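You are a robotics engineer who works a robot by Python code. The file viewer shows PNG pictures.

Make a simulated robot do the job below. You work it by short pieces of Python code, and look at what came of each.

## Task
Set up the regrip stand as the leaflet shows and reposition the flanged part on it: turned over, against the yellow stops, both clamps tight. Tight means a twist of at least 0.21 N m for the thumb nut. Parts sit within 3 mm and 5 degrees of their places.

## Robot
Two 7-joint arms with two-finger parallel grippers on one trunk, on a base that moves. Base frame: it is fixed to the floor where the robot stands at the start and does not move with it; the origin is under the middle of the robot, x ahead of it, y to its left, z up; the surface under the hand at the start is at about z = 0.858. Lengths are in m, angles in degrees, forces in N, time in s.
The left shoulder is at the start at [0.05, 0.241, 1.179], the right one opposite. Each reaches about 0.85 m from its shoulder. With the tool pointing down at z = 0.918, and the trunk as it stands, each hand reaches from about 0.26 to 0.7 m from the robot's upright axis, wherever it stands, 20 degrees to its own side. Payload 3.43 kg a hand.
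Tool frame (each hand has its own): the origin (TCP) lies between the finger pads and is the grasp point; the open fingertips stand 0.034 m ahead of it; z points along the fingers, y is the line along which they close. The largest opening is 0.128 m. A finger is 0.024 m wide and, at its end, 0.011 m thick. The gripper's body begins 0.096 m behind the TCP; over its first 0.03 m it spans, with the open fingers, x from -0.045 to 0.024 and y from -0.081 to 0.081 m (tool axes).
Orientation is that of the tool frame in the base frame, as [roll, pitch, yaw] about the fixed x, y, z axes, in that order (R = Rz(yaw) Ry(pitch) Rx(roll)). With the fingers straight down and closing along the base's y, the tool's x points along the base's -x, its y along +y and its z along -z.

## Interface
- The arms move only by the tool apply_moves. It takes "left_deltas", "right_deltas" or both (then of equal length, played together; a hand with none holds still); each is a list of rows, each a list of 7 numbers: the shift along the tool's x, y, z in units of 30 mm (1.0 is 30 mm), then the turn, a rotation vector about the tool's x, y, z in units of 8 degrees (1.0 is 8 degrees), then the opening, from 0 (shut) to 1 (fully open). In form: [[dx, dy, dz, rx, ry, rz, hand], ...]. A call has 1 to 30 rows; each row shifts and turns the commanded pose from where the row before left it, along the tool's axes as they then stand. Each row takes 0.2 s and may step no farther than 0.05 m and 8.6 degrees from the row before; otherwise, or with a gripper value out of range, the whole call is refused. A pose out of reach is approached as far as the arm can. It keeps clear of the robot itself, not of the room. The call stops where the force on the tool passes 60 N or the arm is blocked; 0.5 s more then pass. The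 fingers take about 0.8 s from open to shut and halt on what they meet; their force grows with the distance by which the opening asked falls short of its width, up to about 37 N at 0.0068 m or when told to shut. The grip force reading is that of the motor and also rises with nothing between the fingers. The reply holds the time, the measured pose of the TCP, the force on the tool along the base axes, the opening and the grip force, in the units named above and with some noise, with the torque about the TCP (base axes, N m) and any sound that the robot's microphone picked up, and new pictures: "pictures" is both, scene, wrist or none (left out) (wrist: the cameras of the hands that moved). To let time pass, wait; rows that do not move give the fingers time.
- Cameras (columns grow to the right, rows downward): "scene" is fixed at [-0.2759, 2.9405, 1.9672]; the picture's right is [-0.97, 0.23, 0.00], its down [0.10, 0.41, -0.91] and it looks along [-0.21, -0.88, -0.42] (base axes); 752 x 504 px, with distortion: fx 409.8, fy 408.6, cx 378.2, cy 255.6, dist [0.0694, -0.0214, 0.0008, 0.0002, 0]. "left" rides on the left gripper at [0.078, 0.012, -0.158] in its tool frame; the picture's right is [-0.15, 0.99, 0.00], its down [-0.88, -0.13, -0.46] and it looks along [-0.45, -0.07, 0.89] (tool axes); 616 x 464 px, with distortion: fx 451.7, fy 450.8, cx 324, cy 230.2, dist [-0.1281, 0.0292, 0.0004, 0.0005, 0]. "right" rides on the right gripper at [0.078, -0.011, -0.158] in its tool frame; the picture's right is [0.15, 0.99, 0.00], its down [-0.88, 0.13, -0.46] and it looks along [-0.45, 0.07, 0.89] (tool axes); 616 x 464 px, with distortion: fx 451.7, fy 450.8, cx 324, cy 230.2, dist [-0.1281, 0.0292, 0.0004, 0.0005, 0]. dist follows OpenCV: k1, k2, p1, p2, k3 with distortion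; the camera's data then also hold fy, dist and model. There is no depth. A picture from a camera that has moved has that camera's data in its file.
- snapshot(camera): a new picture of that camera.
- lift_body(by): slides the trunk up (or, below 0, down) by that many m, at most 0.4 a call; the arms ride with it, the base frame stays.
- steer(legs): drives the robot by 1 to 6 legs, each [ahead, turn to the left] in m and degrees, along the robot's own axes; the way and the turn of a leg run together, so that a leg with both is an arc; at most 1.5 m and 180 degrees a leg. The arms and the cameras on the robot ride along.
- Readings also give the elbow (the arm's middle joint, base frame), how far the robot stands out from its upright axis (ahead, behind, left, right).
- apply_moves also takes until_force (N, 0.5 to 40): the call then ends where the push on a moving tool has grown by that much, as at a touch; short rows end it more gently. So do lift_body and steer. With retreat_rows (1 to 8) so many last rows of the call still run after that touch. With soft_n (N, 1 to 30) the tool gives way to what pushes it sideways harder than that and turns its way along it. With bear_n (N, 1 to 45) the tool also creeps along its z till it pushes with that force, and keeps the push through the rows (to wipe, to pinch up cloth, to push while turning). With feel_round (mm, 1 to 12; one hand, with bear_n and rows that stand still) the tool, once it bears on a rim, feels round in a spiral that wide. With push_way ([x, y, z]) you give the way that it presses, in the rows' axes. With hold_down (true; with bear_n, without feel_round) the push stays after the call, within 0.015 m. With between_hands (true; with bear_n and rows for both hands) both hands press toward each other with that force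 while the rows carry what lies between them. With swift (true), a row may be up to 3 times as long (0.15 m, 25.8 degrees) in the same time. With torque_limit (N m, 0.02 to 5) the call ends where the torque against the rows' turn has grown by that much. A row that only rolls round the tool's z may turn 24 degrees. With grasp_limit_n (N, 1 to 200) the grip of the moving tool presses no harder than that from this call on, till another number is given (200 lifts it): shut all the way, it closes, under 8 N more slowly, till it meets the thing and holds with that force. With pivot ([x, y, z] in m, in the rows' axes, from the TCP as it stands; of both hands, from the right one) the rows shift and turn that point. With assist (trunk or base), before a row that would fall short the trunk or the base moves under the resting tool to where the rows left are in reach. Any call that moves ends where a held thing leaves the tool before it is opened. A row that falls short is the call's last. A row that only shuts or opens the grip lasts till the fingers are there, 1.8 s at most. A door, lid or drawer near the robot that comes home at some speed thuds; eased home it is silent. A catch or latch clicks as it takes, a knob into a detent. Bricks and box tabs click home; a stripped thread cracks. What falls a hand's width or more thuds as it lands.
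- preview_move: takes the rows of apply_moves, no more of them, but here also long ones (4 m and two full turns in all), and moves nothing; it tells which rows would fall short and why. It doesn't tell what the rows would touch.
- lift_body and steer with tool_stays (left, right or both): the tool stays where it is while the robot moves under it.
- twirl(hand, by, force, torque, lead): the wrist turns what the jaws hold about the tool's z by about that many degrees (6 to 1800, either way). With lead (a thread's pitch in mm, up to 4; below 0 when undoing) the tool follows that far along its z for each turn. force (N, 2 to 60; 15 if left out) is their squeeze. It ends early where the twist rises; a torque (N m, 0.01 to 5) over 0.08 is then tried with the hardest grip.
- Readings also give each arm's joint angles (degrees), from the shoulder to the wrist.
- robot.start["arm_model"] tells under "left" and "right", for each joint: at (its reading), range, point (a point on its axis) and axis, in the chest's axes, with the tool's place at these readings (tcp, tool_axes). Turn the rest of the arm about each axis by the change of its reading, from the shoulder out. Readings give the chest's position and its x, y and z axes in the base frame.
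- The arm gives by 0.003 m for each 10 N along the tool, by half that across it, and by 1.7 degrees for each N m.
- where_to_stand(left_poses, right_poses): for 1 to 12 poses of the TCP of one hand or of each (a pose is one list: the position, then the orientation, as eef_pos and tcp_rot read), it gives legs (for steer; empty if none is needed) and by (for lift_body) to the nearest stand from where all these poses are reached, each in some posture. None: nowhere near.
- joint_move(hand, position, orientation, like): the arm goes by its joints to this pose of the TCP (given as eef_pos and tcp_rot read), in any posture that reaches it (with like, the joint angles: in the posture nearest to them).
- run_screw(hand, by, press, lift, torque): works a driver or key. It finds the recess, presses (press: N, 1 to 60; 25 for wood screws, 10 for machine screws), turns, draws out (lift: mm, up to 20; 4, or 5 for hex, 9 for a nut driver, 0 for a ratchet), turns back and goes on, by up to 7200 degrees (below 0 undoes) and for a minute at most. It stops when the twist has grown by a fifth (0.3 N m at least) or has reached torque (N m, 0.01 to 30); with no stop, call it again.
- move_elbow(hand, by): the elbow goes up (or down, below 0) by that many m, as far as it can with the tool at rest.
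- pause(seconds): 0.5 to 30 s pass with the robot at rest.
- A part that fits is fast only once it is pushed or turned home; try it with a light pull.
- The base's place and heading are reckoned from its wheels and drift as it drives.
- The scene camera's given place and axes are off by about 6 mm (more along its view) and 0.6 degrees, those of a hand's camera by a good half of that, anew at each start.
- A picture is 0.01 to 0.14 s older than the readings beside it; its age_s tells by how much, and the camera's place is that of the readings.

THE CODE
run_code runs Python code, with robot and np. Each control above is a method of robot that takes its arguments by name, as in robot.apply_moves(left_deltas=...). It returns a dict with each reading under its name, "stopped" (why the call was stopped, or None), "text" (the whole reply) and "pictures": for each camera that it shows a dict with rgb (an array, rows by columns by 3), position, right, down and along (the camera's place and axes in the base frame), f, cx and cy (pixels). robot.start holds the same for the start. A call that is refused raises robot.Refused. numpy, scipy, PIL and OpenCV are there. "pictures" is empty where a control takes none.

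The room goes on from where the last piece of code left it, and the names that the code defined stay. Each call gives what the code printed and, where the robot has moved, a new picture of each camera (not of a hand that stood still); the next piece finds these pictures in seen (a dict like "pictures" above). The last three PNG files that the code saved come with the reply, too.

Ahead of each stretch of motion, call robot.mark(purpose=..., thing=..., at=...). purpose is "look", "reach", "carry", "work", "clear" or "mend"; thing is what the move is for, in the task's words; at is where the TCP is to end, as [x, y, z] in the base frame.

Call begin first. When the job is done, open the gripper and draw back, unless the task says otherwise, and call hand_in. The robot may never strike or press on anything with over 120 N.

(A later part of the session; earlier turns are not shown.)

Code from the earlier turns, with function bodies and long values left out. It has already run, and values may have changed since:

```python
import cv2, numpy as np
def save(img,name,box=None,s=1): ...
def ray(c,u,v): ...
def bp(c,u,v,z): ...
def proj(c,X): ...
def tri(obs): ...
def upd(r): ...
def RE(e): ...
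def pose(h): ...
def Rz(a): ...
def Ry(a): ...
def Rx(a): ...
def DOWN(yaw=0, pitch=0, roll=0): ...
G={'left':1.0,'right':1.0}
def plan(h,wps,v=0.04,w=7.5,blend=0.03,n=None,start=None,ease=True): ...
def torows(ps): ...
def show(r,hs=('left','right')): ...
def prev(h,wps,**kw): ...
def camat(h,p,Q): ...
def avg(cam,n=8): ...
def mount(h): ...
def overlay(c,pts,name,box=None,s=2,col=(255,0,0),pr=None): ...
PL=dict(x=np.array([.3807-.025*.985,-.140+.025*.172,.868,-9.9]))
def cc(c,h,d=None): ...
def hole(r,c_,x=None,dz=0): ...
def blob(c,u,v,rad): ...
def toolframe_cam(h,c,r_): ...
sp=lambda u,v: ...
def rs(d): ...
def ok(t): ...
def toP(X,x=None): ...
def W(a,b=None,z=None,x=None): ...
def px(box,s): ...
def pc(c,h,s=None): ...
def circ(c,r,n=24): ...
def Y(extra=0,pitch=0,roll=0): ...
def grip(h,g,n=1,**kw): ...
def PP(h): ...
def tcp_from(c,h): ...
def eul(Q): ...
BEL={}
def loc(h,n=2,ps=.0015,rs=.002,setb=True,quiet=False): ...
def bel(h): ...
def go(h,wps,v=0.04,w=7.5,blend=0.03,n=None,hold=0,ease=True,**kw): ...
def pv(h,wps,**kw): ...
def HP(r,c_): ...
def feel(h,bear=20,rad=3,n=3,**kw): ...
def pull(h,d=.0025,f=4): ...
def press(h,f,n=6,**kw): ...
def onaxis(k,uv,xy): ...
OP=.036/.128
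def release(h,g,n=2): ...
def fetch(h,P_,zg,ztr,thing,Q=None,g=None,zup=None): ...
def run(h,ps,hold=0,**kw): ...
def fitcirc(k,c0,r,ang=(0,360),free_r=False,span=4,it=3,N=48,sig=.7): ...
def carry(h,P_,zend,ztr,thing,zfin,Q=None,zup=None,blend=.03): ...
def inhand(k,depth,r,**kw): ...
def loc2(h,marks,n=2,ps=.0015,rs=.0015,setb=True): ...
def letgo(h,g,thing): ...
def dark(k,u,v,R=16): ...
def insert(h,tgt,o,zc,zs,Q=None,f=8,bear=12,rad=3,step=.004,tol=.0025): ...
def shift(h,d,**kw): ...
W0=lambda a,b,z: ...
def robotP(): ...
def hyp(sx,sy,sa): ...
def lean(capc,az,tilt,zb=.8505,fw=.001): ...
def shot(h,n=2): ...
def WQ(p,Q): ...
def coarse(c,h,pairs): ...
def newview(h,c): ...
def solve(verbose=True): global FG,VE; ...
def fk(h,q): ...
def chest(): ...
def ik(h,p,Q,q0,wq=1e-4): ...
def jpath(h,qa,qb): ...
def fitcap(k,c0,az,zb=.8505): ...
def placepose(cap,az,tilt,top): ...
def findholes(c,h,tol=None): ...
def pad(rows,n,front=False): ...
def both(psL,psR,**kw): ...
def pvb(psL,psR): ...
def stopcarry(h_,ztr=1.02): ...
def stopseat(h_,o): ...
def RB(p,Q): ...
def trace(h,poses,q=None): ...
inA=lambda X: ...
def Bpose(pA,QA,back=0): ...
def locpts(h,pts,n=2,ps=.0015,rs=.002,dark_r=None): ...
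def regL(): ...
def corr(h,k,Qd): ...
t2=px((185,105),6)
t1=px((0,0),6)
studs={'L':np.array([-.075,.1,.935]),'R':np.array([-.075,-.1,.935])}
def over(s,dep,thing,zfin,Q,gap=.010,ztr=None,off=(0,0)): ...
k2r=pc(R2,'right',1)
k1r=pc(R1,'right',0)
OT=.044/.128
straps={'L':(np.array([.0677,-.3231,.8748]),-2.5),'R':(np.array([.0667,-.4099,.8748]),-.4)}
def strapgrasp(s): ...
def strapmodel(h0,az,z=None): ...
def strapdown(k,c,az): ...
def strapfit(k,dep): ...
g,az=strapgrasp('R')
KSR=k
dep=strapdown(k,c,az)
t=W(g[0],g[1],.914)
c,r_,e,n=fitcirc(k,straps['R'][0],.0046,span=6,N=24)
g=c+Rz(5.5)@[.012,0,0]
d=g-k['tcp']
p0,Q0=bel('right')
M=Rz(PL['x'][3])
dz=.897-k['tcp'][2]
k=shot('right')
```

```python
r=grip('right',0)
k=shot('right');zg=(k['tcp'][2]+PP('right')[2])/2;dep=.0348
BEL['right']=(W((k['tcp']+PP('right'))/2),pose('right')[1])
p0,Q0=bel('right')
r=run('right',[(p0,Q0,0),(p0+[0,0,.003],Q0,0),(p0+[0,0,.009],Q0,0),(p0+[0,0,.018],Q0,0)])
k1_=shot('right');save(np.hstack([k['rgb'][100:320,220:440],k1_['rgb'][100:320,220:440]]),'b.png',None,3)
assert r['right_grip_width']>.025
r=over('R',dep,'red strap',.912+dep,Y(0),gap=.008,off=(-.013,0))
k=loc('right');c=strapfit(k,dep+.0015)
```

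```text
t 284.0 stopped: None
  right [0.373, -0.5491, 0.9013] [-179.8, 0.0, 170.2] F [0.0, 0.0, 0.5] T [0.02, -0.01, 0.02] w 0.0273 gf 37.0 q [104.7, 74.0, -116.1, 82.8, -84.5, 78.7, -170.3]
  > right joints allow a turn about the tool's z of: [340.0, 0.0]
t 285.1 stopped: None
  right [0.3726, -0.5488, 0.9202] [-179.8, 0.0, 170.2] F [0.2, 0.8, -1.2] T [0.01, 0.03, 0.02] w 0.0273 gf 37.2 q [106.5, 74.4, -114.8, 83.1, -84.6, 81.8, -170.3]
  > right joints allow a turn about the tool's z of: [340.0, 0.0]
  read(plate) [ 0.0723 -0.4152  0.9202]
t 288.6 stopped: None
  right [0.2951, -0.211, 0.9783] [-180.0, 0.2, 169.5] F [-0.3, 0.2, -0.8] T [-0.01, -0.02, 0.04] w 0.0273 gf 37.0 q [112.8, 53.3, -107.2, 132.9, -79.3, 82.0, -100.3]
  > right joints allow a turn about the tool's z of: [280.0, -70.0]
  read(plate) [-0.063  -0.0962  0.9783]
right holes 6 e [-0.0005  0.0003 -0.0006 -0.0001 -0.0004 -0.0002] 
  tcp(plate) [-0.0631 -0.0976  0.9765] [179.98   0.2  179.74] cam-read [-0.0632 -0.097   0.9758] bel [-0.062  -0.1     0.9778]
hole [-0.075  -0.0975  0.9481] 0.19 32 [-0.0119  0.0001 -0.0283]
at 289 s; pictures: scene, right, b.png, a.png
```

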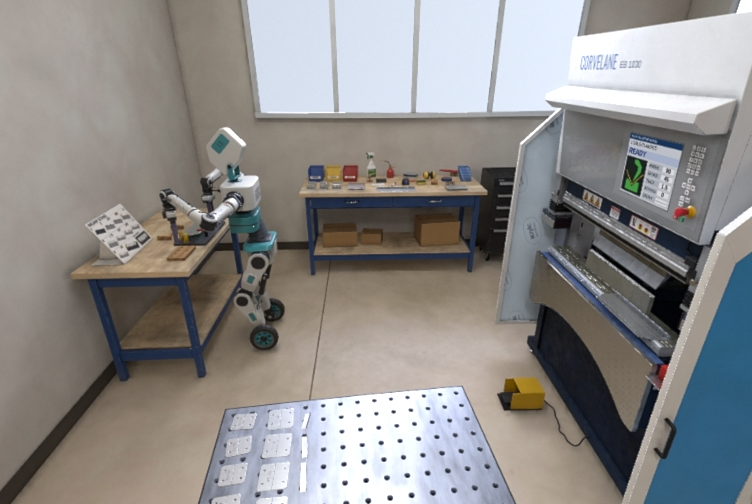

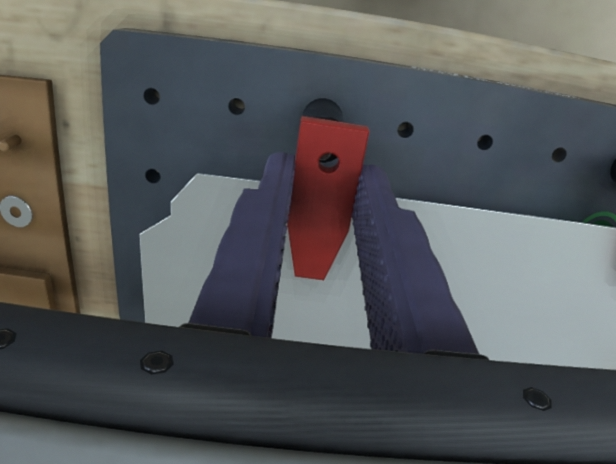

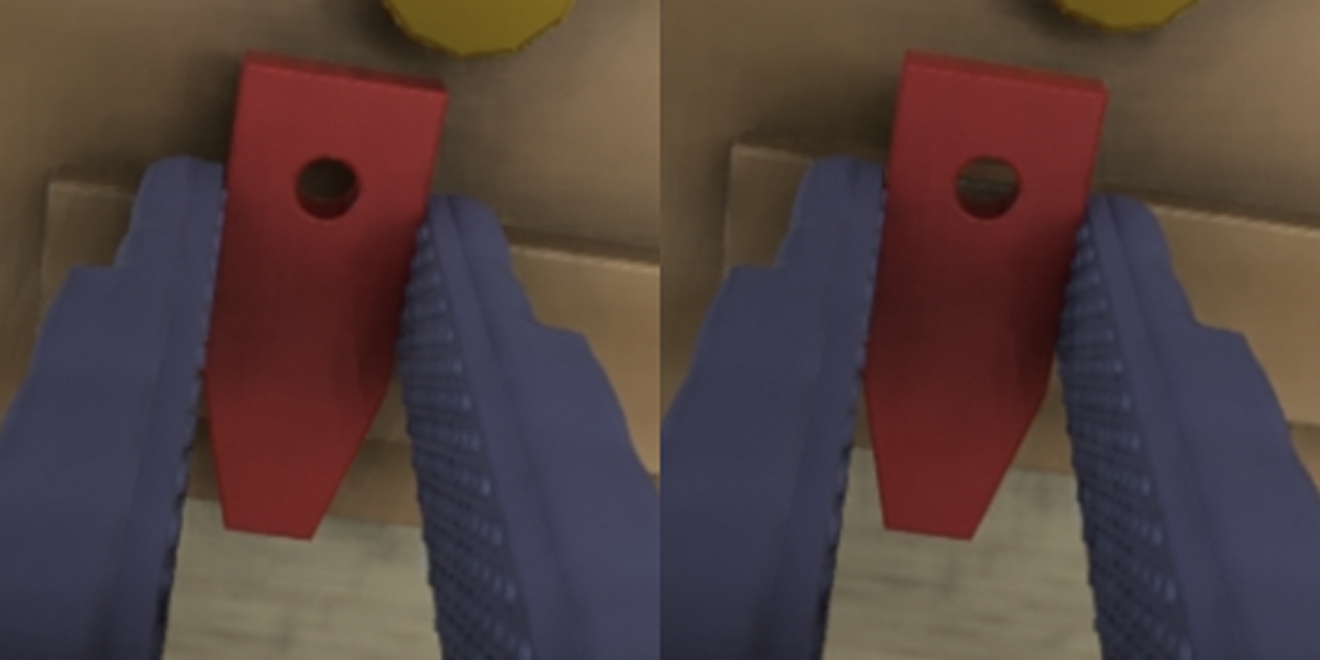

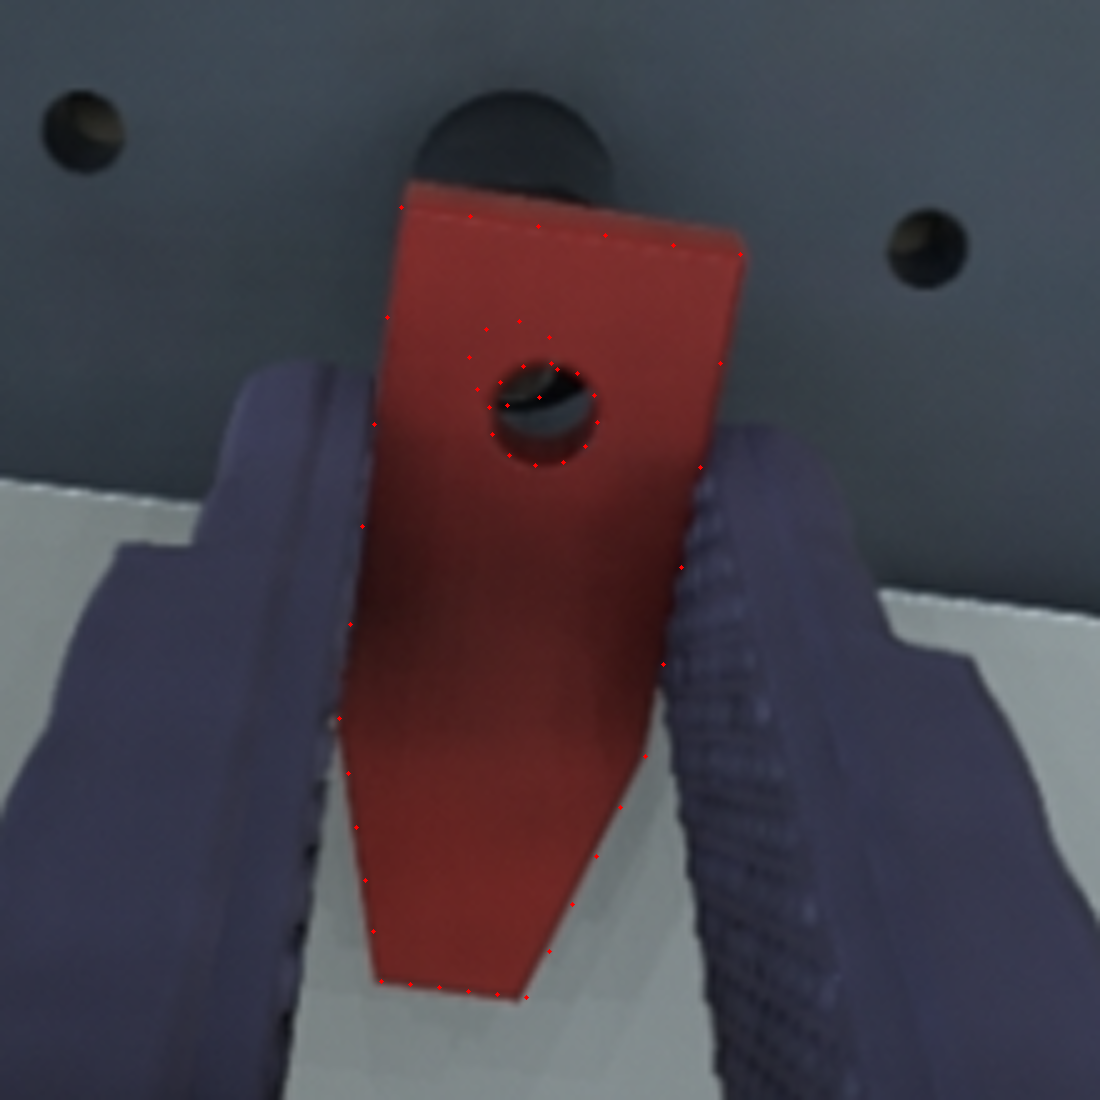

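```python
robot.mark(purpose='carry',thing='red strap',at=list(map(float,W(-0.063,-0.1,0.948))))
r=insert('right',studs['R'],c-k['tcp'],.935+dep,.912+dep,f=6,bear=8,rad=2.5,step=.005)
print(PP('right'))
import inspect
```

```text
t 291.1 stopped: stopped in row 8 (right hand): the force on the tool changed by as much as was asked; the commanded pose now lies on the row's line, as far along as the tool got
  right [0.2949, -0.2153, 0.9469] [-180.0, 0.2, 169.5] F [-0.3, 0.0, -0.2] T [-0.03, 0.02, 0.01] w 0.0273 gf 37.4 q [110.5, 53.3, -110.9, 133.3, -84.2, 78.7, -99.9]
  > right joints allow a turn about the tool's z of: [270.0, -70.0]
  > stopped in row 8 (right hand): the force on the tool changed by as much as was asked; the commanded pose now lies on the row's line, as far along as the tool got
  read(plate) [-0.0625 -0.1004  0.9469]
[-0.0625 -0.1004  0.9469]
at 291 s; pictures: scene, right
```

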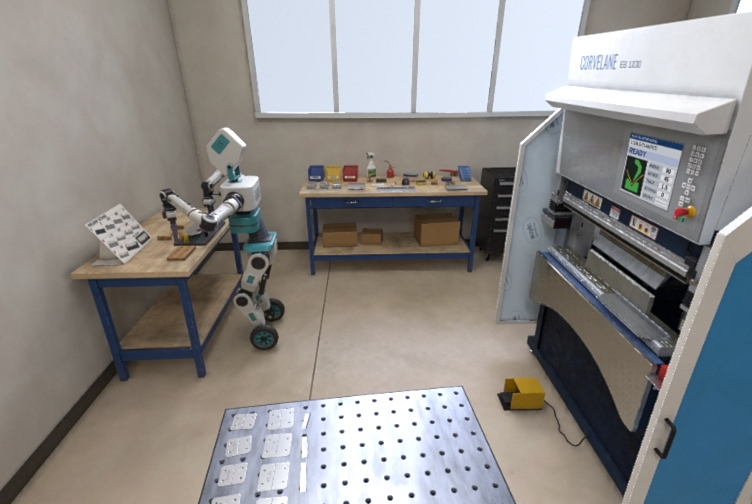

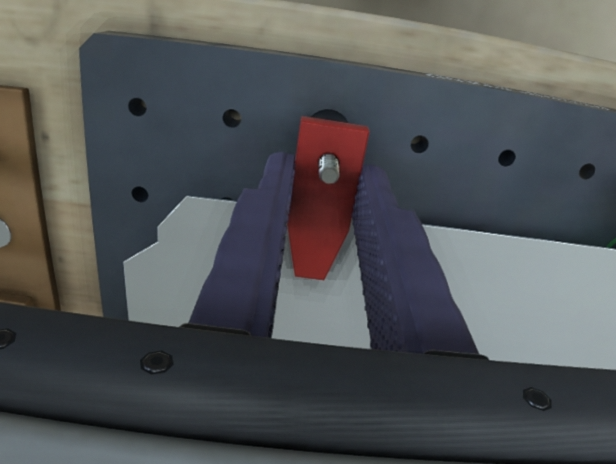

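```python
k=loc('right');print(k['tcp'])
letgo('right',OT,'red strap')
p0,Q0=bel('right');t=W(0.0177,-0.3035,0.925)
robot.mark(purpose='reach',thing='washer',at=W(0.0177,-0.3035,0.892).tolist())
r=go('right',[(np.r_[p0[:2],1.0],None,None),(np.r_[t[:2],1.0],Y(),OP),(t,None,None)],blend=.04)
k=loc('right');save(k['rgb'],'a.png') if False else None
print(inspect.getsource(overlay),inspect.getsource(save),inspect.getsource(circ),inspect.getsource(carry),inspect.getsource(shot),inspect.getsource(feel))
```

```text
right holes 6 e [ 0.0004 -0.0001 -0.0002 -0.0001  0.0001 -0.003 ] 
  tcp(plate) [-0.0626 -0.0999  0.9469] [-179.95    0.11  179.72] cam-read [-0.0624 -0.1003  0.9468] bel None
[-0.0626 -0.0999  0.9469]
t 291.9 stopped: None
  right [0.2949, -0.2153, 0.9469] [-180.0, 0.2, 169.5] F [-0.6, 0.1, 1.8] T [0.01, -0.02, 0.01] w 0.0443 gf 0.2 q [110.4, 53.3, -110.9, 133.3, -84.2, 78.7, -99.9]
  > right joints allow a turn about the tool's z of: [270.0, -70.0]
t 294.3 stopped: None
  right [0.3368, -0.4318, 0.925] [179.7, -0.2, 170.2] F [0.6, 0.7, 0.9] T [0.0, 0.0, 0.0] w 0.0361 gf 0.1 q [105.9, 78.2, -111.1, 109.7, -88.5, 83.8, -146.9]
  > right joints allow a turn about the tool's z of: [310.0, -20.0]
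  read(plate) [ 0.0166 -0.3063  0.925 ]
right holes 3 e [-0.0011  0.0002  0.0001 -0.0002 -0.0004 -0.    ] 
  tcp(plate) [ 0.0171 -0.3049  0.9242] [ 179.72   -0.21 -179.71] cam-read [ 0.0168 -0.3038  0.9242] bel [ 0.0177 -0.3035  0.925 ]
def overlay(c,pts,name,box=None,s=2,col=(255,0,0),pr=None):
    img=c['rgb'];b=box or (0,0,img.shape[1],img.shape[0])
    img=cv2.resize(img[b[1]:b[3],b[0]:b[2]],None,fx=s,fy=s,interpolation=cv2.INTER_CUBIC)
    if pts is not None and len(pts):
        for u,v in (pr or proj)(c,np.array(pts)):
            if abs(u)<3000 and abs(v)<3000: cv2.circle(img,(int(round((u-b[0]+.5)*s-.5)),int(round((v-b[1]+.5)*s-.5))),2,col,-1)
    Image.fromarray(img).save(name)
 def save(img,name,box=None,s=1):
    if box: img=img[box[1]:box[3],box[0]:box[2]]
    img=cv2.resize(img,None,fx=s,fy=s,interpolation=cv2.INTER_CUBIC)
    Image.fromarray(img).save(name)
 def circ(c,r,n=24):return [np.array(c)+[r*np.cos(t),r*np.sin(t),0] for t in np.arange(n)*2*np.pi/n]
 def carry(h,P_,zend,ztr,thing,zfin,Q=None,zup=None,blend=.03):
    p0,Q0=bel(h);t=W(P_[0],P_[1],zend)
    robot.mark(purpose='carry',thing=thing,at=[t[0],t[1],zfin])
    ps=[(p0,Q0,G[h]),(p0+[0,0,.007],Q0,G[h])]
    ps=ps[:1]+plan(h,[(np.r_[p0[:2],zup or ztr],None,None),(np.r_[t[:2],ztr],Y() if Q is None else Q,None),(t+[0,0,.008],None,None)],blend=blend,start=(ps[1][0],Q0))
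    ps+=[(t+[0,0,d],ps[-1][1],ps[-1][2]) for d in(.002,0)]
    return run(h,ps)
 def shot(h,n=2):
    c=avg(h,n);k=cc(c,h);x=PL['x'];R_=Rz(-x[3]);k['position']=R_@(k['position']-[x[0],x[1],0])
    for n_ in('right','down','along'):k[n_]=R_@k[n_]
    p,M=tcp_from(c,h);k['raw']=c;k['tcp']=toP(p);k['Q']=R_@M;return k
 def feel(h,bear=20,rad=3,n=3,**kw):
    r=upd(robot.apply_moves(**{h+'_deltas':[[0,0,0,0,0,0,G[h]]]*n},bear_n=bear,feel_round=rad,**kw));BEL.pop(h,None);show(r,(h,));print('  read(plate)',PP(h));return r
at 294 s; pictures: scene, right
```

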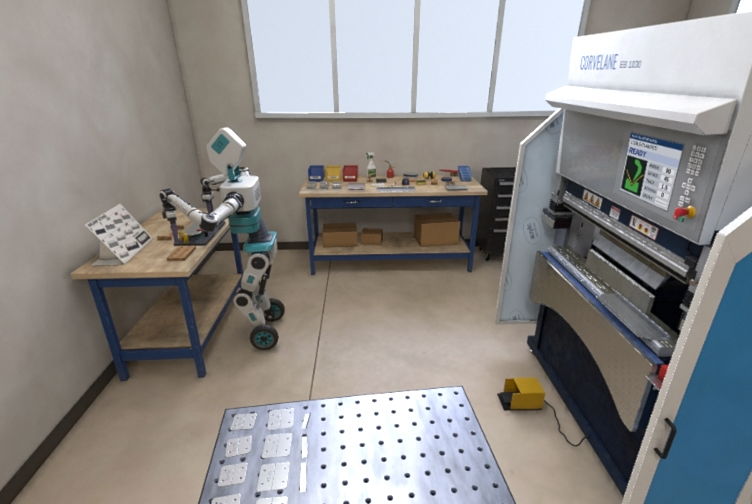

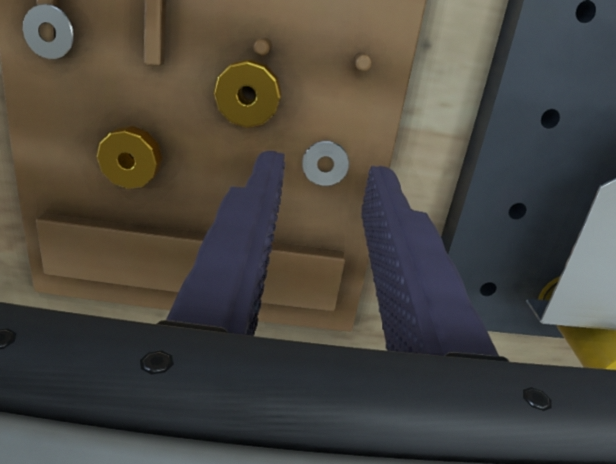

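```python
for z in (0.859,0.860,0.862,0.865):
    c0=bp(k,(326,163.5),z) if True else None
    c0=np.array(c0).ravel()
    cw,rw,e,n=fitcirc(k,c0,.012,free_r=True);ci,ri,e2,n2=fitcirc(k,cw,.0043,free_r=True,span=3);print(z,cw,rw,e,n,ci,ri)
for z in (0.866,0.868,0.870):
    c0=np.array(bp(k,(48,32),z)).ravel()
    cw,rw,e,n=fitcirc(k,c0,.012,free_r=True);print('R',z,cw,rw,e,n)
save(k['rgb'],'a.png',(0,0,440,230),3)
k1=k
```

```text
Traceback (most recent call last):
  File "code108", line 2, in <module>
    c0=bp(k,(326,163.5),z) if True else None
       ~~^^^^^^^^^^^^^^^^^
TypeError: bp() missing 1 required positional argument: 'z'
at 294 s; pictures: none, as the robot has not moved
```

```python
for z in (0.859,0.860,0.862,0.865):
    c0=np.array(bp(k,326,163.5,z)).ravel()
    cw,rw,e,n=fitcirc(k,c0,.012,free_r=True);ci,ri,e2,n2=fitcirc(k,cw,.0043,free_r=True,span=3);print(z,cw,rw,e,n,ci,ri)
for z in (0.866,0.868,0.870):
    c0=np.array(bp(k,48,32,z)).ravel()
    cw,rw,e,n=fitcirc(k,c0,.012,free_r=True);print('R',z,cw,rw,e,n)
save(k['rgb'],'a.png',(0,0,440,230),3)
k1=k
```

```text
0.859 [ 0.0181 -0.3035  0.859 ] 0.011710458241372058 0.22958118569848526 48 [ 0.0181 -0.3034  0.859 ] 0.0042759567465908335
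0.86 [ 0.0177 -0.3035  0.86  ] 0.011654140047101993 0.212077320804065 48 [ 0.0178 -0.3035  0.86  ] 0.0042581470137217975
0.862 [ 0.0171 -0.3037  0.862 ] 0.01155031483154221 0.2351956226702825 48 [ 0.0171 -0.3036  0.862 ] 0.004217598824696884
0.865 [ 0.0161 -0.3039  0.865 ] 0.011390286129626717 0.14519534414597696 48 [ 0.0161 -0.3038  0.865 ] 0.004159463706320411
R 0.866 [-0.0301 -0.4387  0.866 ] 0.012054165846276117 0.1450471600775644 48
R 0.868 [-0.0303 -0.4376  0.868 ] 0.01194152492394742 0.1247879097339251 48
R 0.87 [-0.0305 -0.4365  0.87  ] 0.011830011733778022 0.1308860022236593 48
at 294 s; pictures: a.png
```

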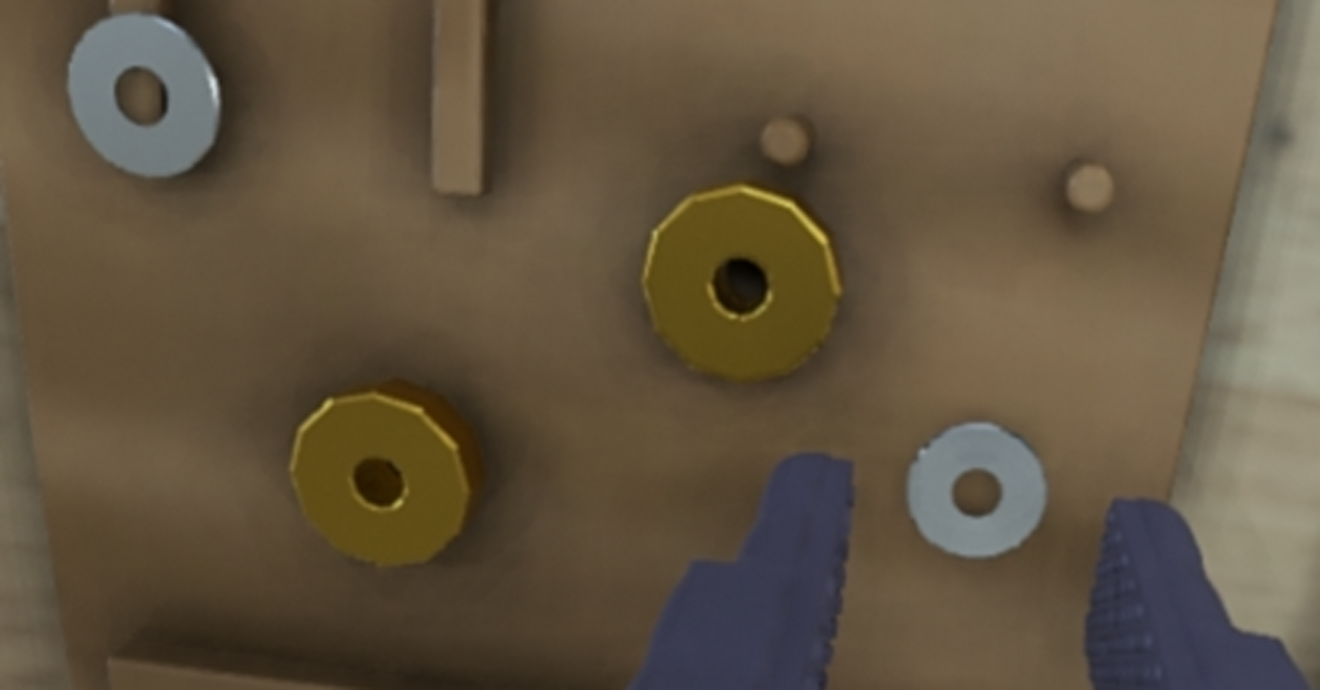

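```python
wx,wy=0.0177,-0.3035
p0,Q0=bel('right');g=G['right']
ps=[(p0,Q0,g)]+[(W(wx,wy,z),Y(),g) for z in (.912,.902,.897)]
r=run('right',ps)
k=loc('right');print(k['tcp'])
p0,Q0=bel('right')
ps=[(p0,Q0,g)]+[(W(wx,wy,z),Y(),g) for z in (.895,.893,.891,.889)]
r=run('right',ps,until_force=3)
k=loc('right');print(k['tcp'])
save(k['rgb'],'a.png',(220,80,440,260),5)
```

```text
t 295.3 stopped: None
  right [0.3388, -0.4286, 0.8988] [-179.8, 0.4, 169.6] F [0.4, 0.6, 0.2] T [0.02, -0.01, -0.01] w 0.0361 gf 0.1 q [105.2, 77.2, -115.6, 109.8, -90.8, 78.7, -145.2]
  > right joints allow a turn about the tool's z of: [310.0, -20.0]
  read(plate) [ 0.018  -0.3028  0.8988]
right holes 3 e [ 0.0006 -0.001  -0.0004  0.0004  0.0002  0.0001] 
  tcp(plate) [ 0.0183 -0.3028  0.8977] [-179.81    0.23  179.85] cam-read [ 0.0195 -0.3033  0.8978] bel [ 0.0177 -0.3035  0.897 ]
[ 0.0183 -0.3028  0.8977]
t 296.7 stopped: stopped in row 4 (right hand): the force on the tool changed by as much as was asked; the commanded pose now lies on the row's line, as far along as the tool got
  right [0.3388, -0.4294, 0.8921] [-179.8, 0.4, 169.6] F [0.1, 0.6, 0.5] T [0.02, 0.02, 0.0] w 0.0361 gf 0.0 q [104.4, 77.0, -115.8, 109.6, -91.3, 77.8, -145.2]
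  > right joints allow a turn about the tool's z of: [310.0, -20.0]
  > stopped in row 4 (right hand): the force on the tool changed by as much as was asked; the commanded pose now lies on the row's line, as far along as the tool got
  read(plate) [ 0.0182 -0.3036  0.8921]
right holes 3 e [-0.     -0.0006 -0.0003  0.0001  0.     -0.0001] 
  tcp(plate) [ 0.0182 -0.3029  0.8919] [-179.74    0.28  179.79] cam-read [ 0.0189 -0.3028  0.8919] bel None
[ 0.0182 -0.3029  0.8919]
at 297 s; pictures: scene, right, a.png
```

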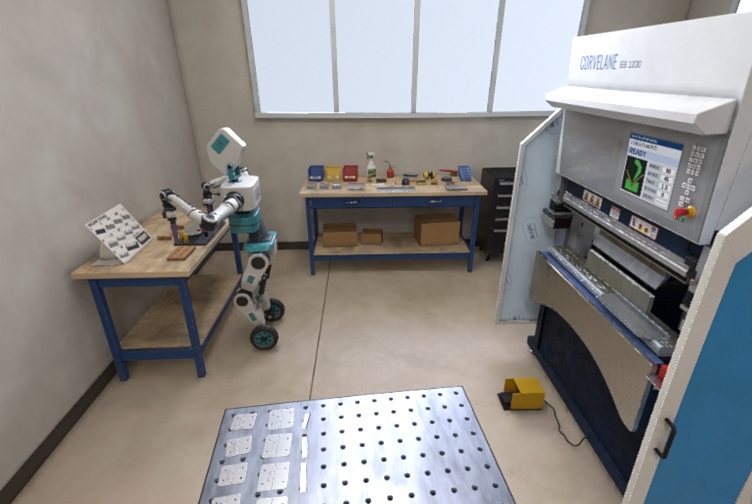

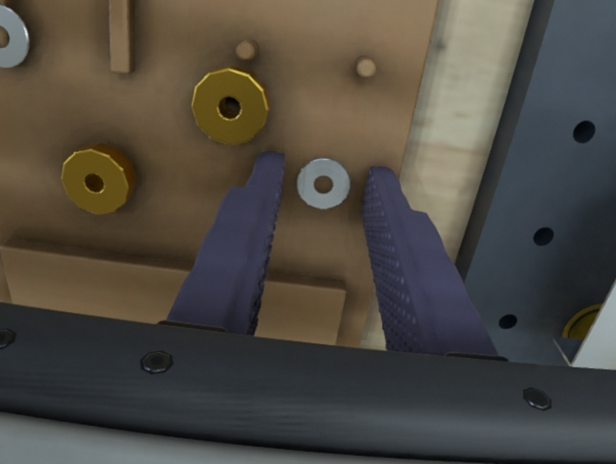

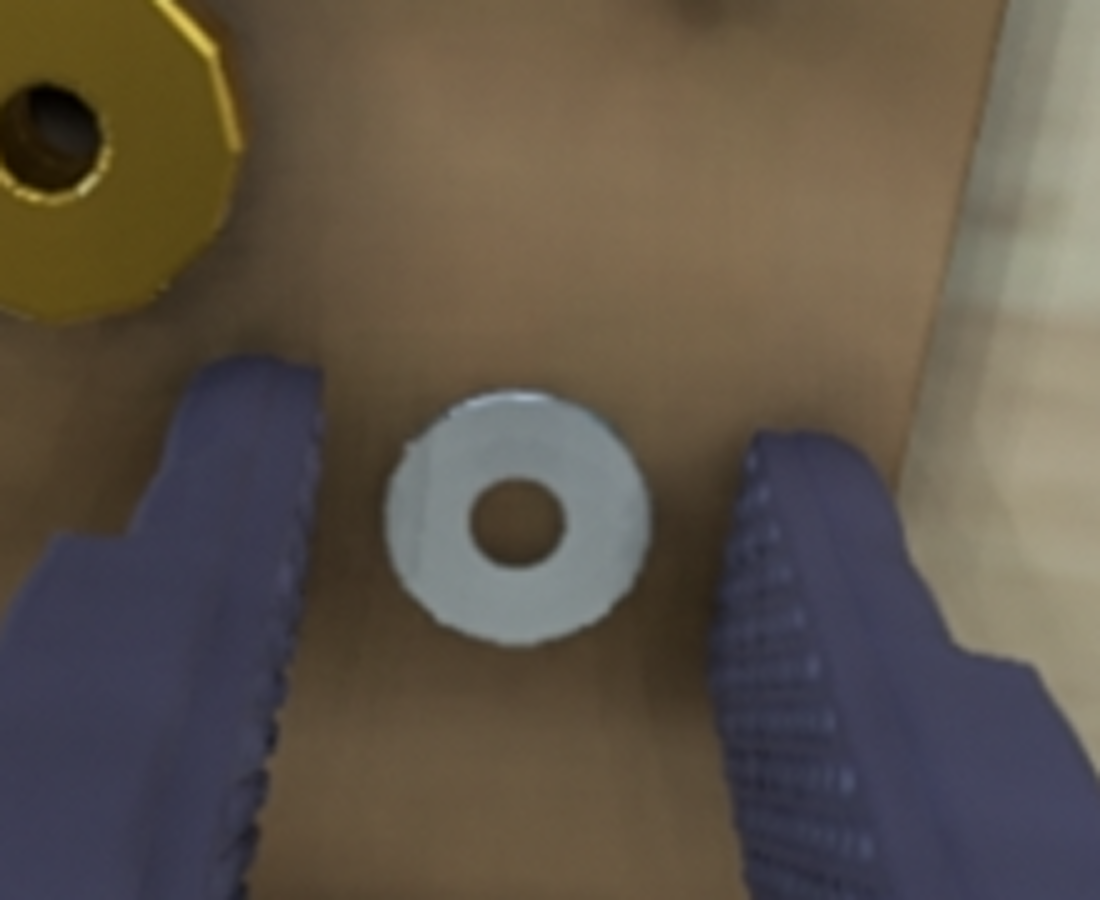

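```python
g=G['right']
rows=[[0,0,0,0,0,0,g]]*2+[[0,0,0,0,0,0,0]]*5
r=upd(robot.apply_moves(right_deltas=rows,bear_n=3,grasp_limit_n=15));G['right']=0;BEL.pop('right',None);show(r,('right',));print(PP('right'))
k=loc('right');print(k['tcp'])
save(k['rgb'],'a.png',(220,80,440,260),5)
```

```text
t 299.3 stopped: None
  right [0.3391, -0.4296, 0.8919] [179.9, 0.0, 169.8] F [1.0, 0.8, 1.9] T [0.02, -0.01, 0.0] w 0.0216 gf 14.6 q [104.2, 76.9, -115.6, 109.1, -90.8, 77.8, -145.7]
  > right joints allow a turn about the tool's z of: [310.0, -20.0]
[ 0.0185 -0.3037  0.8919]
right holes 3 e [ 0.0004  0.0005  0.0004  0.0004 -0.0003  0.001 ] 
  tcp(plate) [ 0.0186 -0.3032  0.8918] [179.94   0.04 179.95] cam-read [ 0.0181 -0.3036  0.892 ] bel None
[ 0.0186 -0.3032  0.8918]
at 299 s; pictures: scene, right, a.png
```

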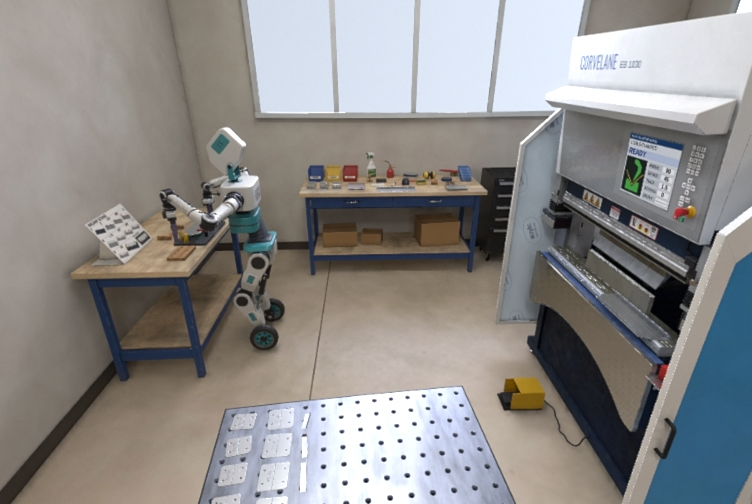

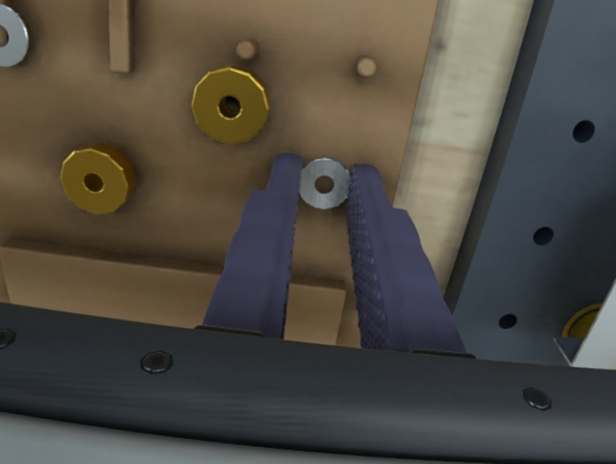

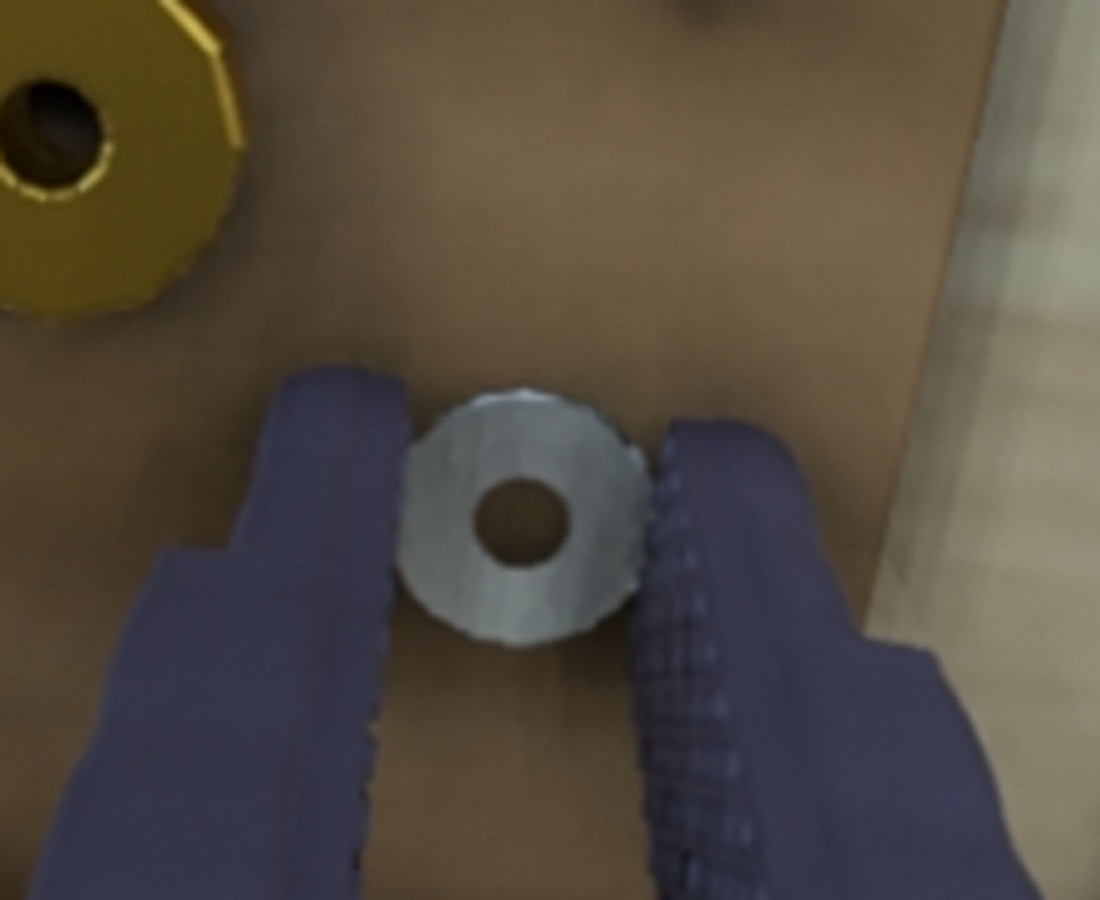

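```python
robot.mark(purpose='carry',thing='washer',at=W(-0.075,0.1,0.954).tolist())
p0,Q0=bel('right')
r=run('right',[(p0+[0,0,d],Q0,0) for d in (0,.002,.006,.013)])
k=loc('right');c,o=inhand(k,.032,.0117,free_r=True,ang=(-60,60),span=3);c,o=inhand(k,.032,.0043,free_r=True,span=3)
save(k['rgb'],'a.png',(220,80,440,260),5)
```

```text
t 300.2 stopped: None
  right [0.3368, -0.4301, 0.9009] [179.9, 0.0, 169.8] F [-0.2, -0.1, 0.7] T [0.0, 0.01, 0.02] w 0.0217 gf 14.8 q [105.2, 77.4, -114.6, 109.5, -90.2, 79.7, -145.8]
  > right joints allow a turn about the tool's z of: [310.0, -20.0]
  read(plate) [ 0.0163 -0.3046  0.9009]
right holes 3 e [ 0.001   0.0014  0.0005 -0.0006  0.0004 -0.0001] 
  tcp(plate) [ 0.0179 -0.304   0.9023] [-179.98   -0.05  179.88] cam-read [ 0.0166 -0.3053  0.9021] bel [ 0.0186 -0.3032  0.9048]
held centre [ 0.017  -0.3041  0.8703] r 0.012 err 0.13 48 offset from tcp [-0.0009 -0.0001 -0.032 ]
held centre [ 0.0173 -0.3041  0.8703] r 0.0042 err 0.01 48 offset from tcp [-0.0007 -0.0001 -0.032 ]
at 300 s; pictures: scene, right, a.png
```

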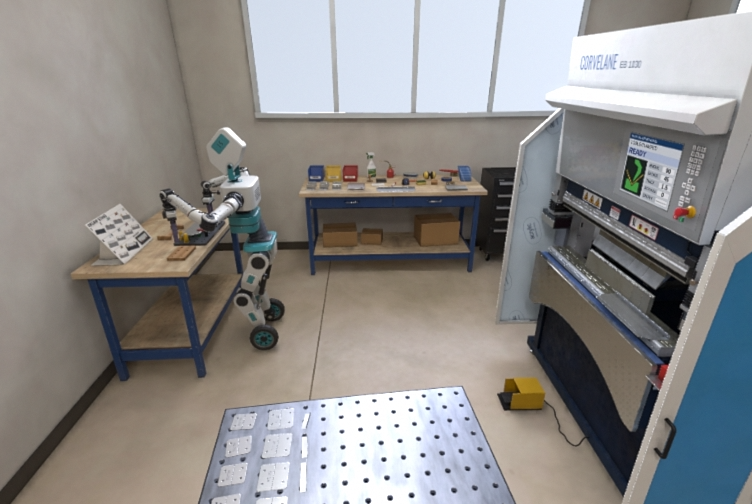

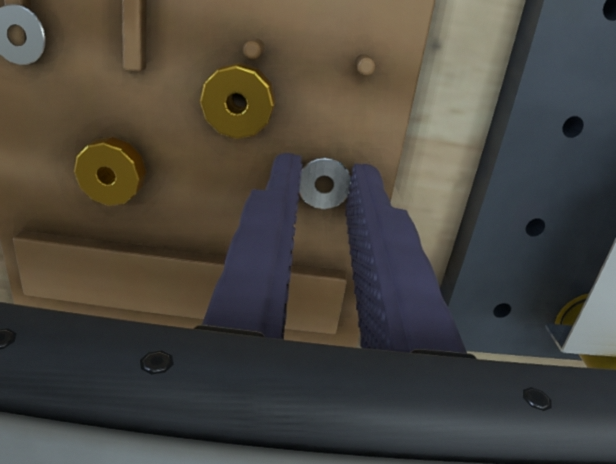

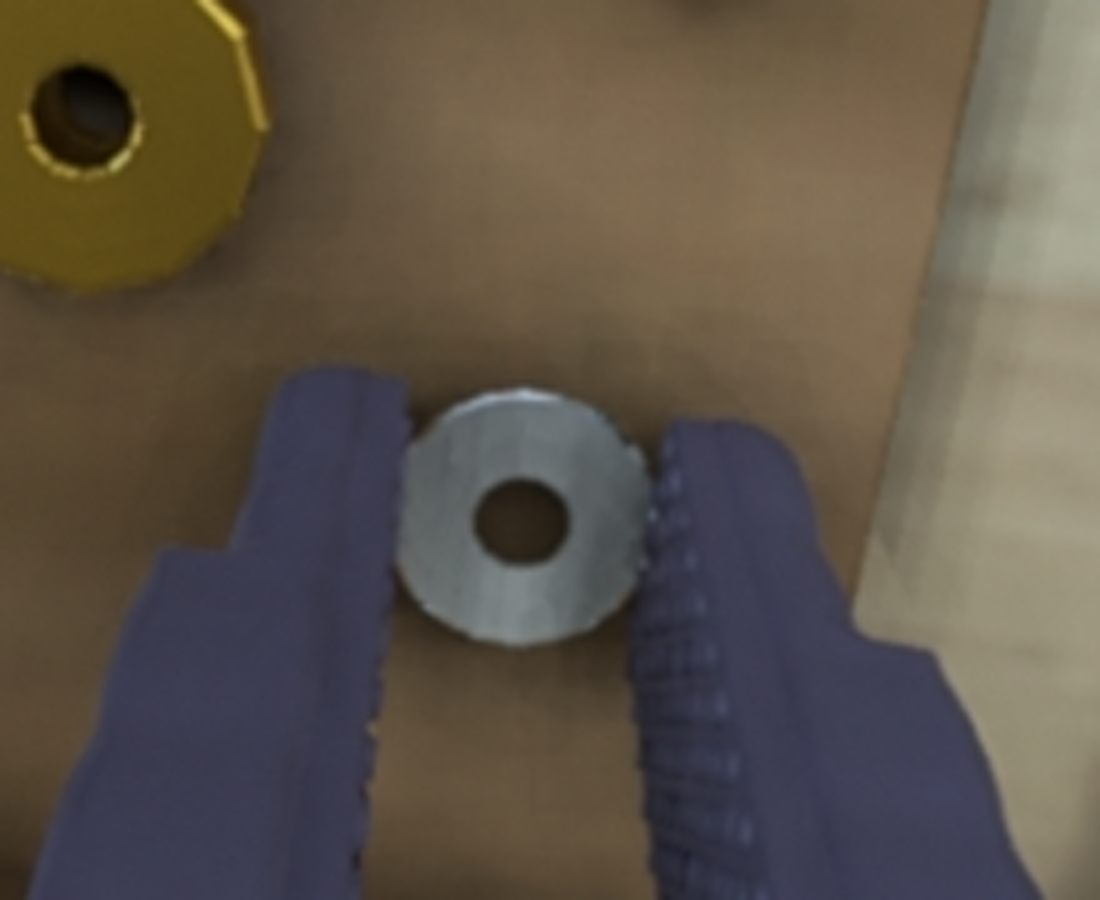

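```python
BEL.pop('right',None)
r=over('L',.034,'washer',.954,Y(),gap=.008,off=(-.0007,0))
k=loc('right');c,o=inhand(k,.032,.0042,free_r=True,span=3)
overlay(k,circ([-.075,.1,.935],.004)+circ([-.075,.1,.919],.004),'a.png',(220,80,440,300),5)
```

```text
t 304.1 stopped: None
  right [0.3203, -0.0153, 0.9798] [179.9, 0.0, 169.8] F [0.9, 0.0, -0.2] T [-0.02, -0.02, -0.01] w 0.0217 gf 14.9 q [110.4, 12.1, -101.4, 112.9, -73.9, 76.3, -80.4]
  > right joints allow a turn about the tool's z of: [300.0, -90.0]
  read(plate) [-0.0724  0.1009  0.9798]
right holes 6 e [ 0.0004 -0.0001  0.0008  0.0001  0.0004 -0.0013] 
  tcp(plate) [-0.0734  0.1014  0.9786] [179.98   0.01 179.91] cam-read [-0.0736  0.101   0.9794] bel [-0.0743  0.1     0.977 ]
held centre [-0.074   0.1013  0.9466] r 0.0042 err 0.03 48 offset from tcp [-0.0006 -0.0001 -0.032 ]
at 304 s; pictures: scene, right, a.png
```

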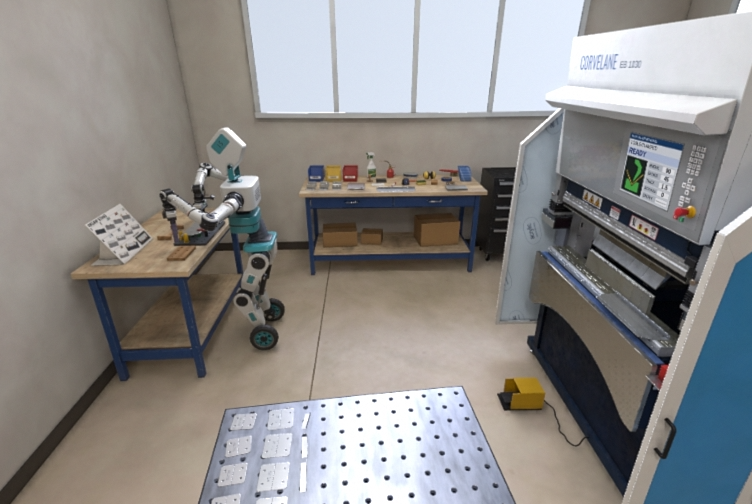

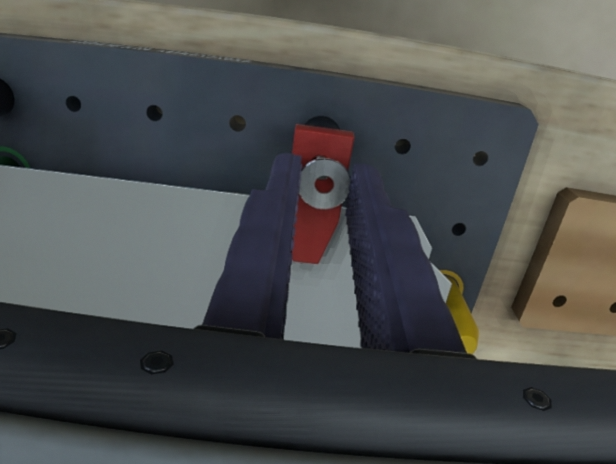

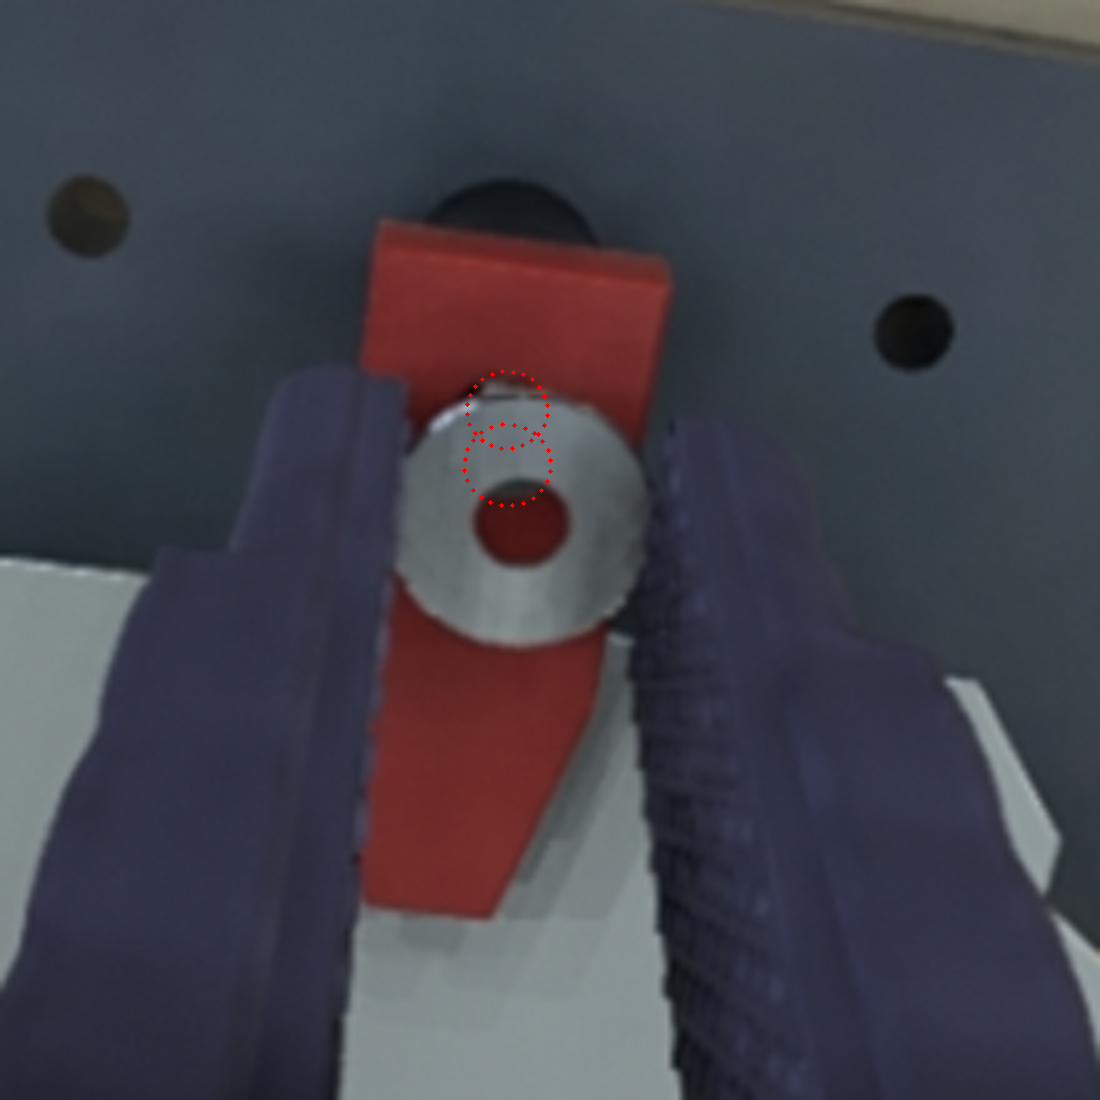

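```python
p0,Q0=bel('right');tx,ty=-.075-o[0],.1-o[1]
r=run('right',[(p0,Q0,0)]+[(W(tx,ty,z),Y(),0) for z in (.974,.9715,.9715)])
k=loc('right');c,o=inhand(k,.032,.0042,free_r=True,span=3)
overlay(k,circ([-.075,.1,.935],.004),'a.png',(270,130,380,240),9)
```

```text
t 304.8 stopped: None
  right [0.3184, -0.0166, 0.9733] [180.0, -0.1, 169.7] F [-0.4, -0.1, -0.4] T [0.04, 0.03, 0.02] w 0.0217 gf 14.8 q [109.9, 12.4, -102.0, 113.5, -74.8, 75.7, -80.1]
  > right joints allow a turn about the tool's z of: [300.0, -90.0]
  read(plate) [-0.074   0.0993  0.9733]
right holes 6 e [ 0.0013 -0.0012  0.0004  0.0006  0.0008 -0.0026] 
  tcp(plate) [-0.0741  0.0992  0.9721] [179.97  -0.01 179.87] cam-read [-0.073  0.098  0.973] bel [-0.0744  0.1001  0.9715]
held centre [-0.0747  0.0991  0.9401] r 0.0042 err 0.11 48 offset from tcp [-0.0006 -0.0001 -0.032 ]
at 305 s; pictures: scene, right, a.png
```

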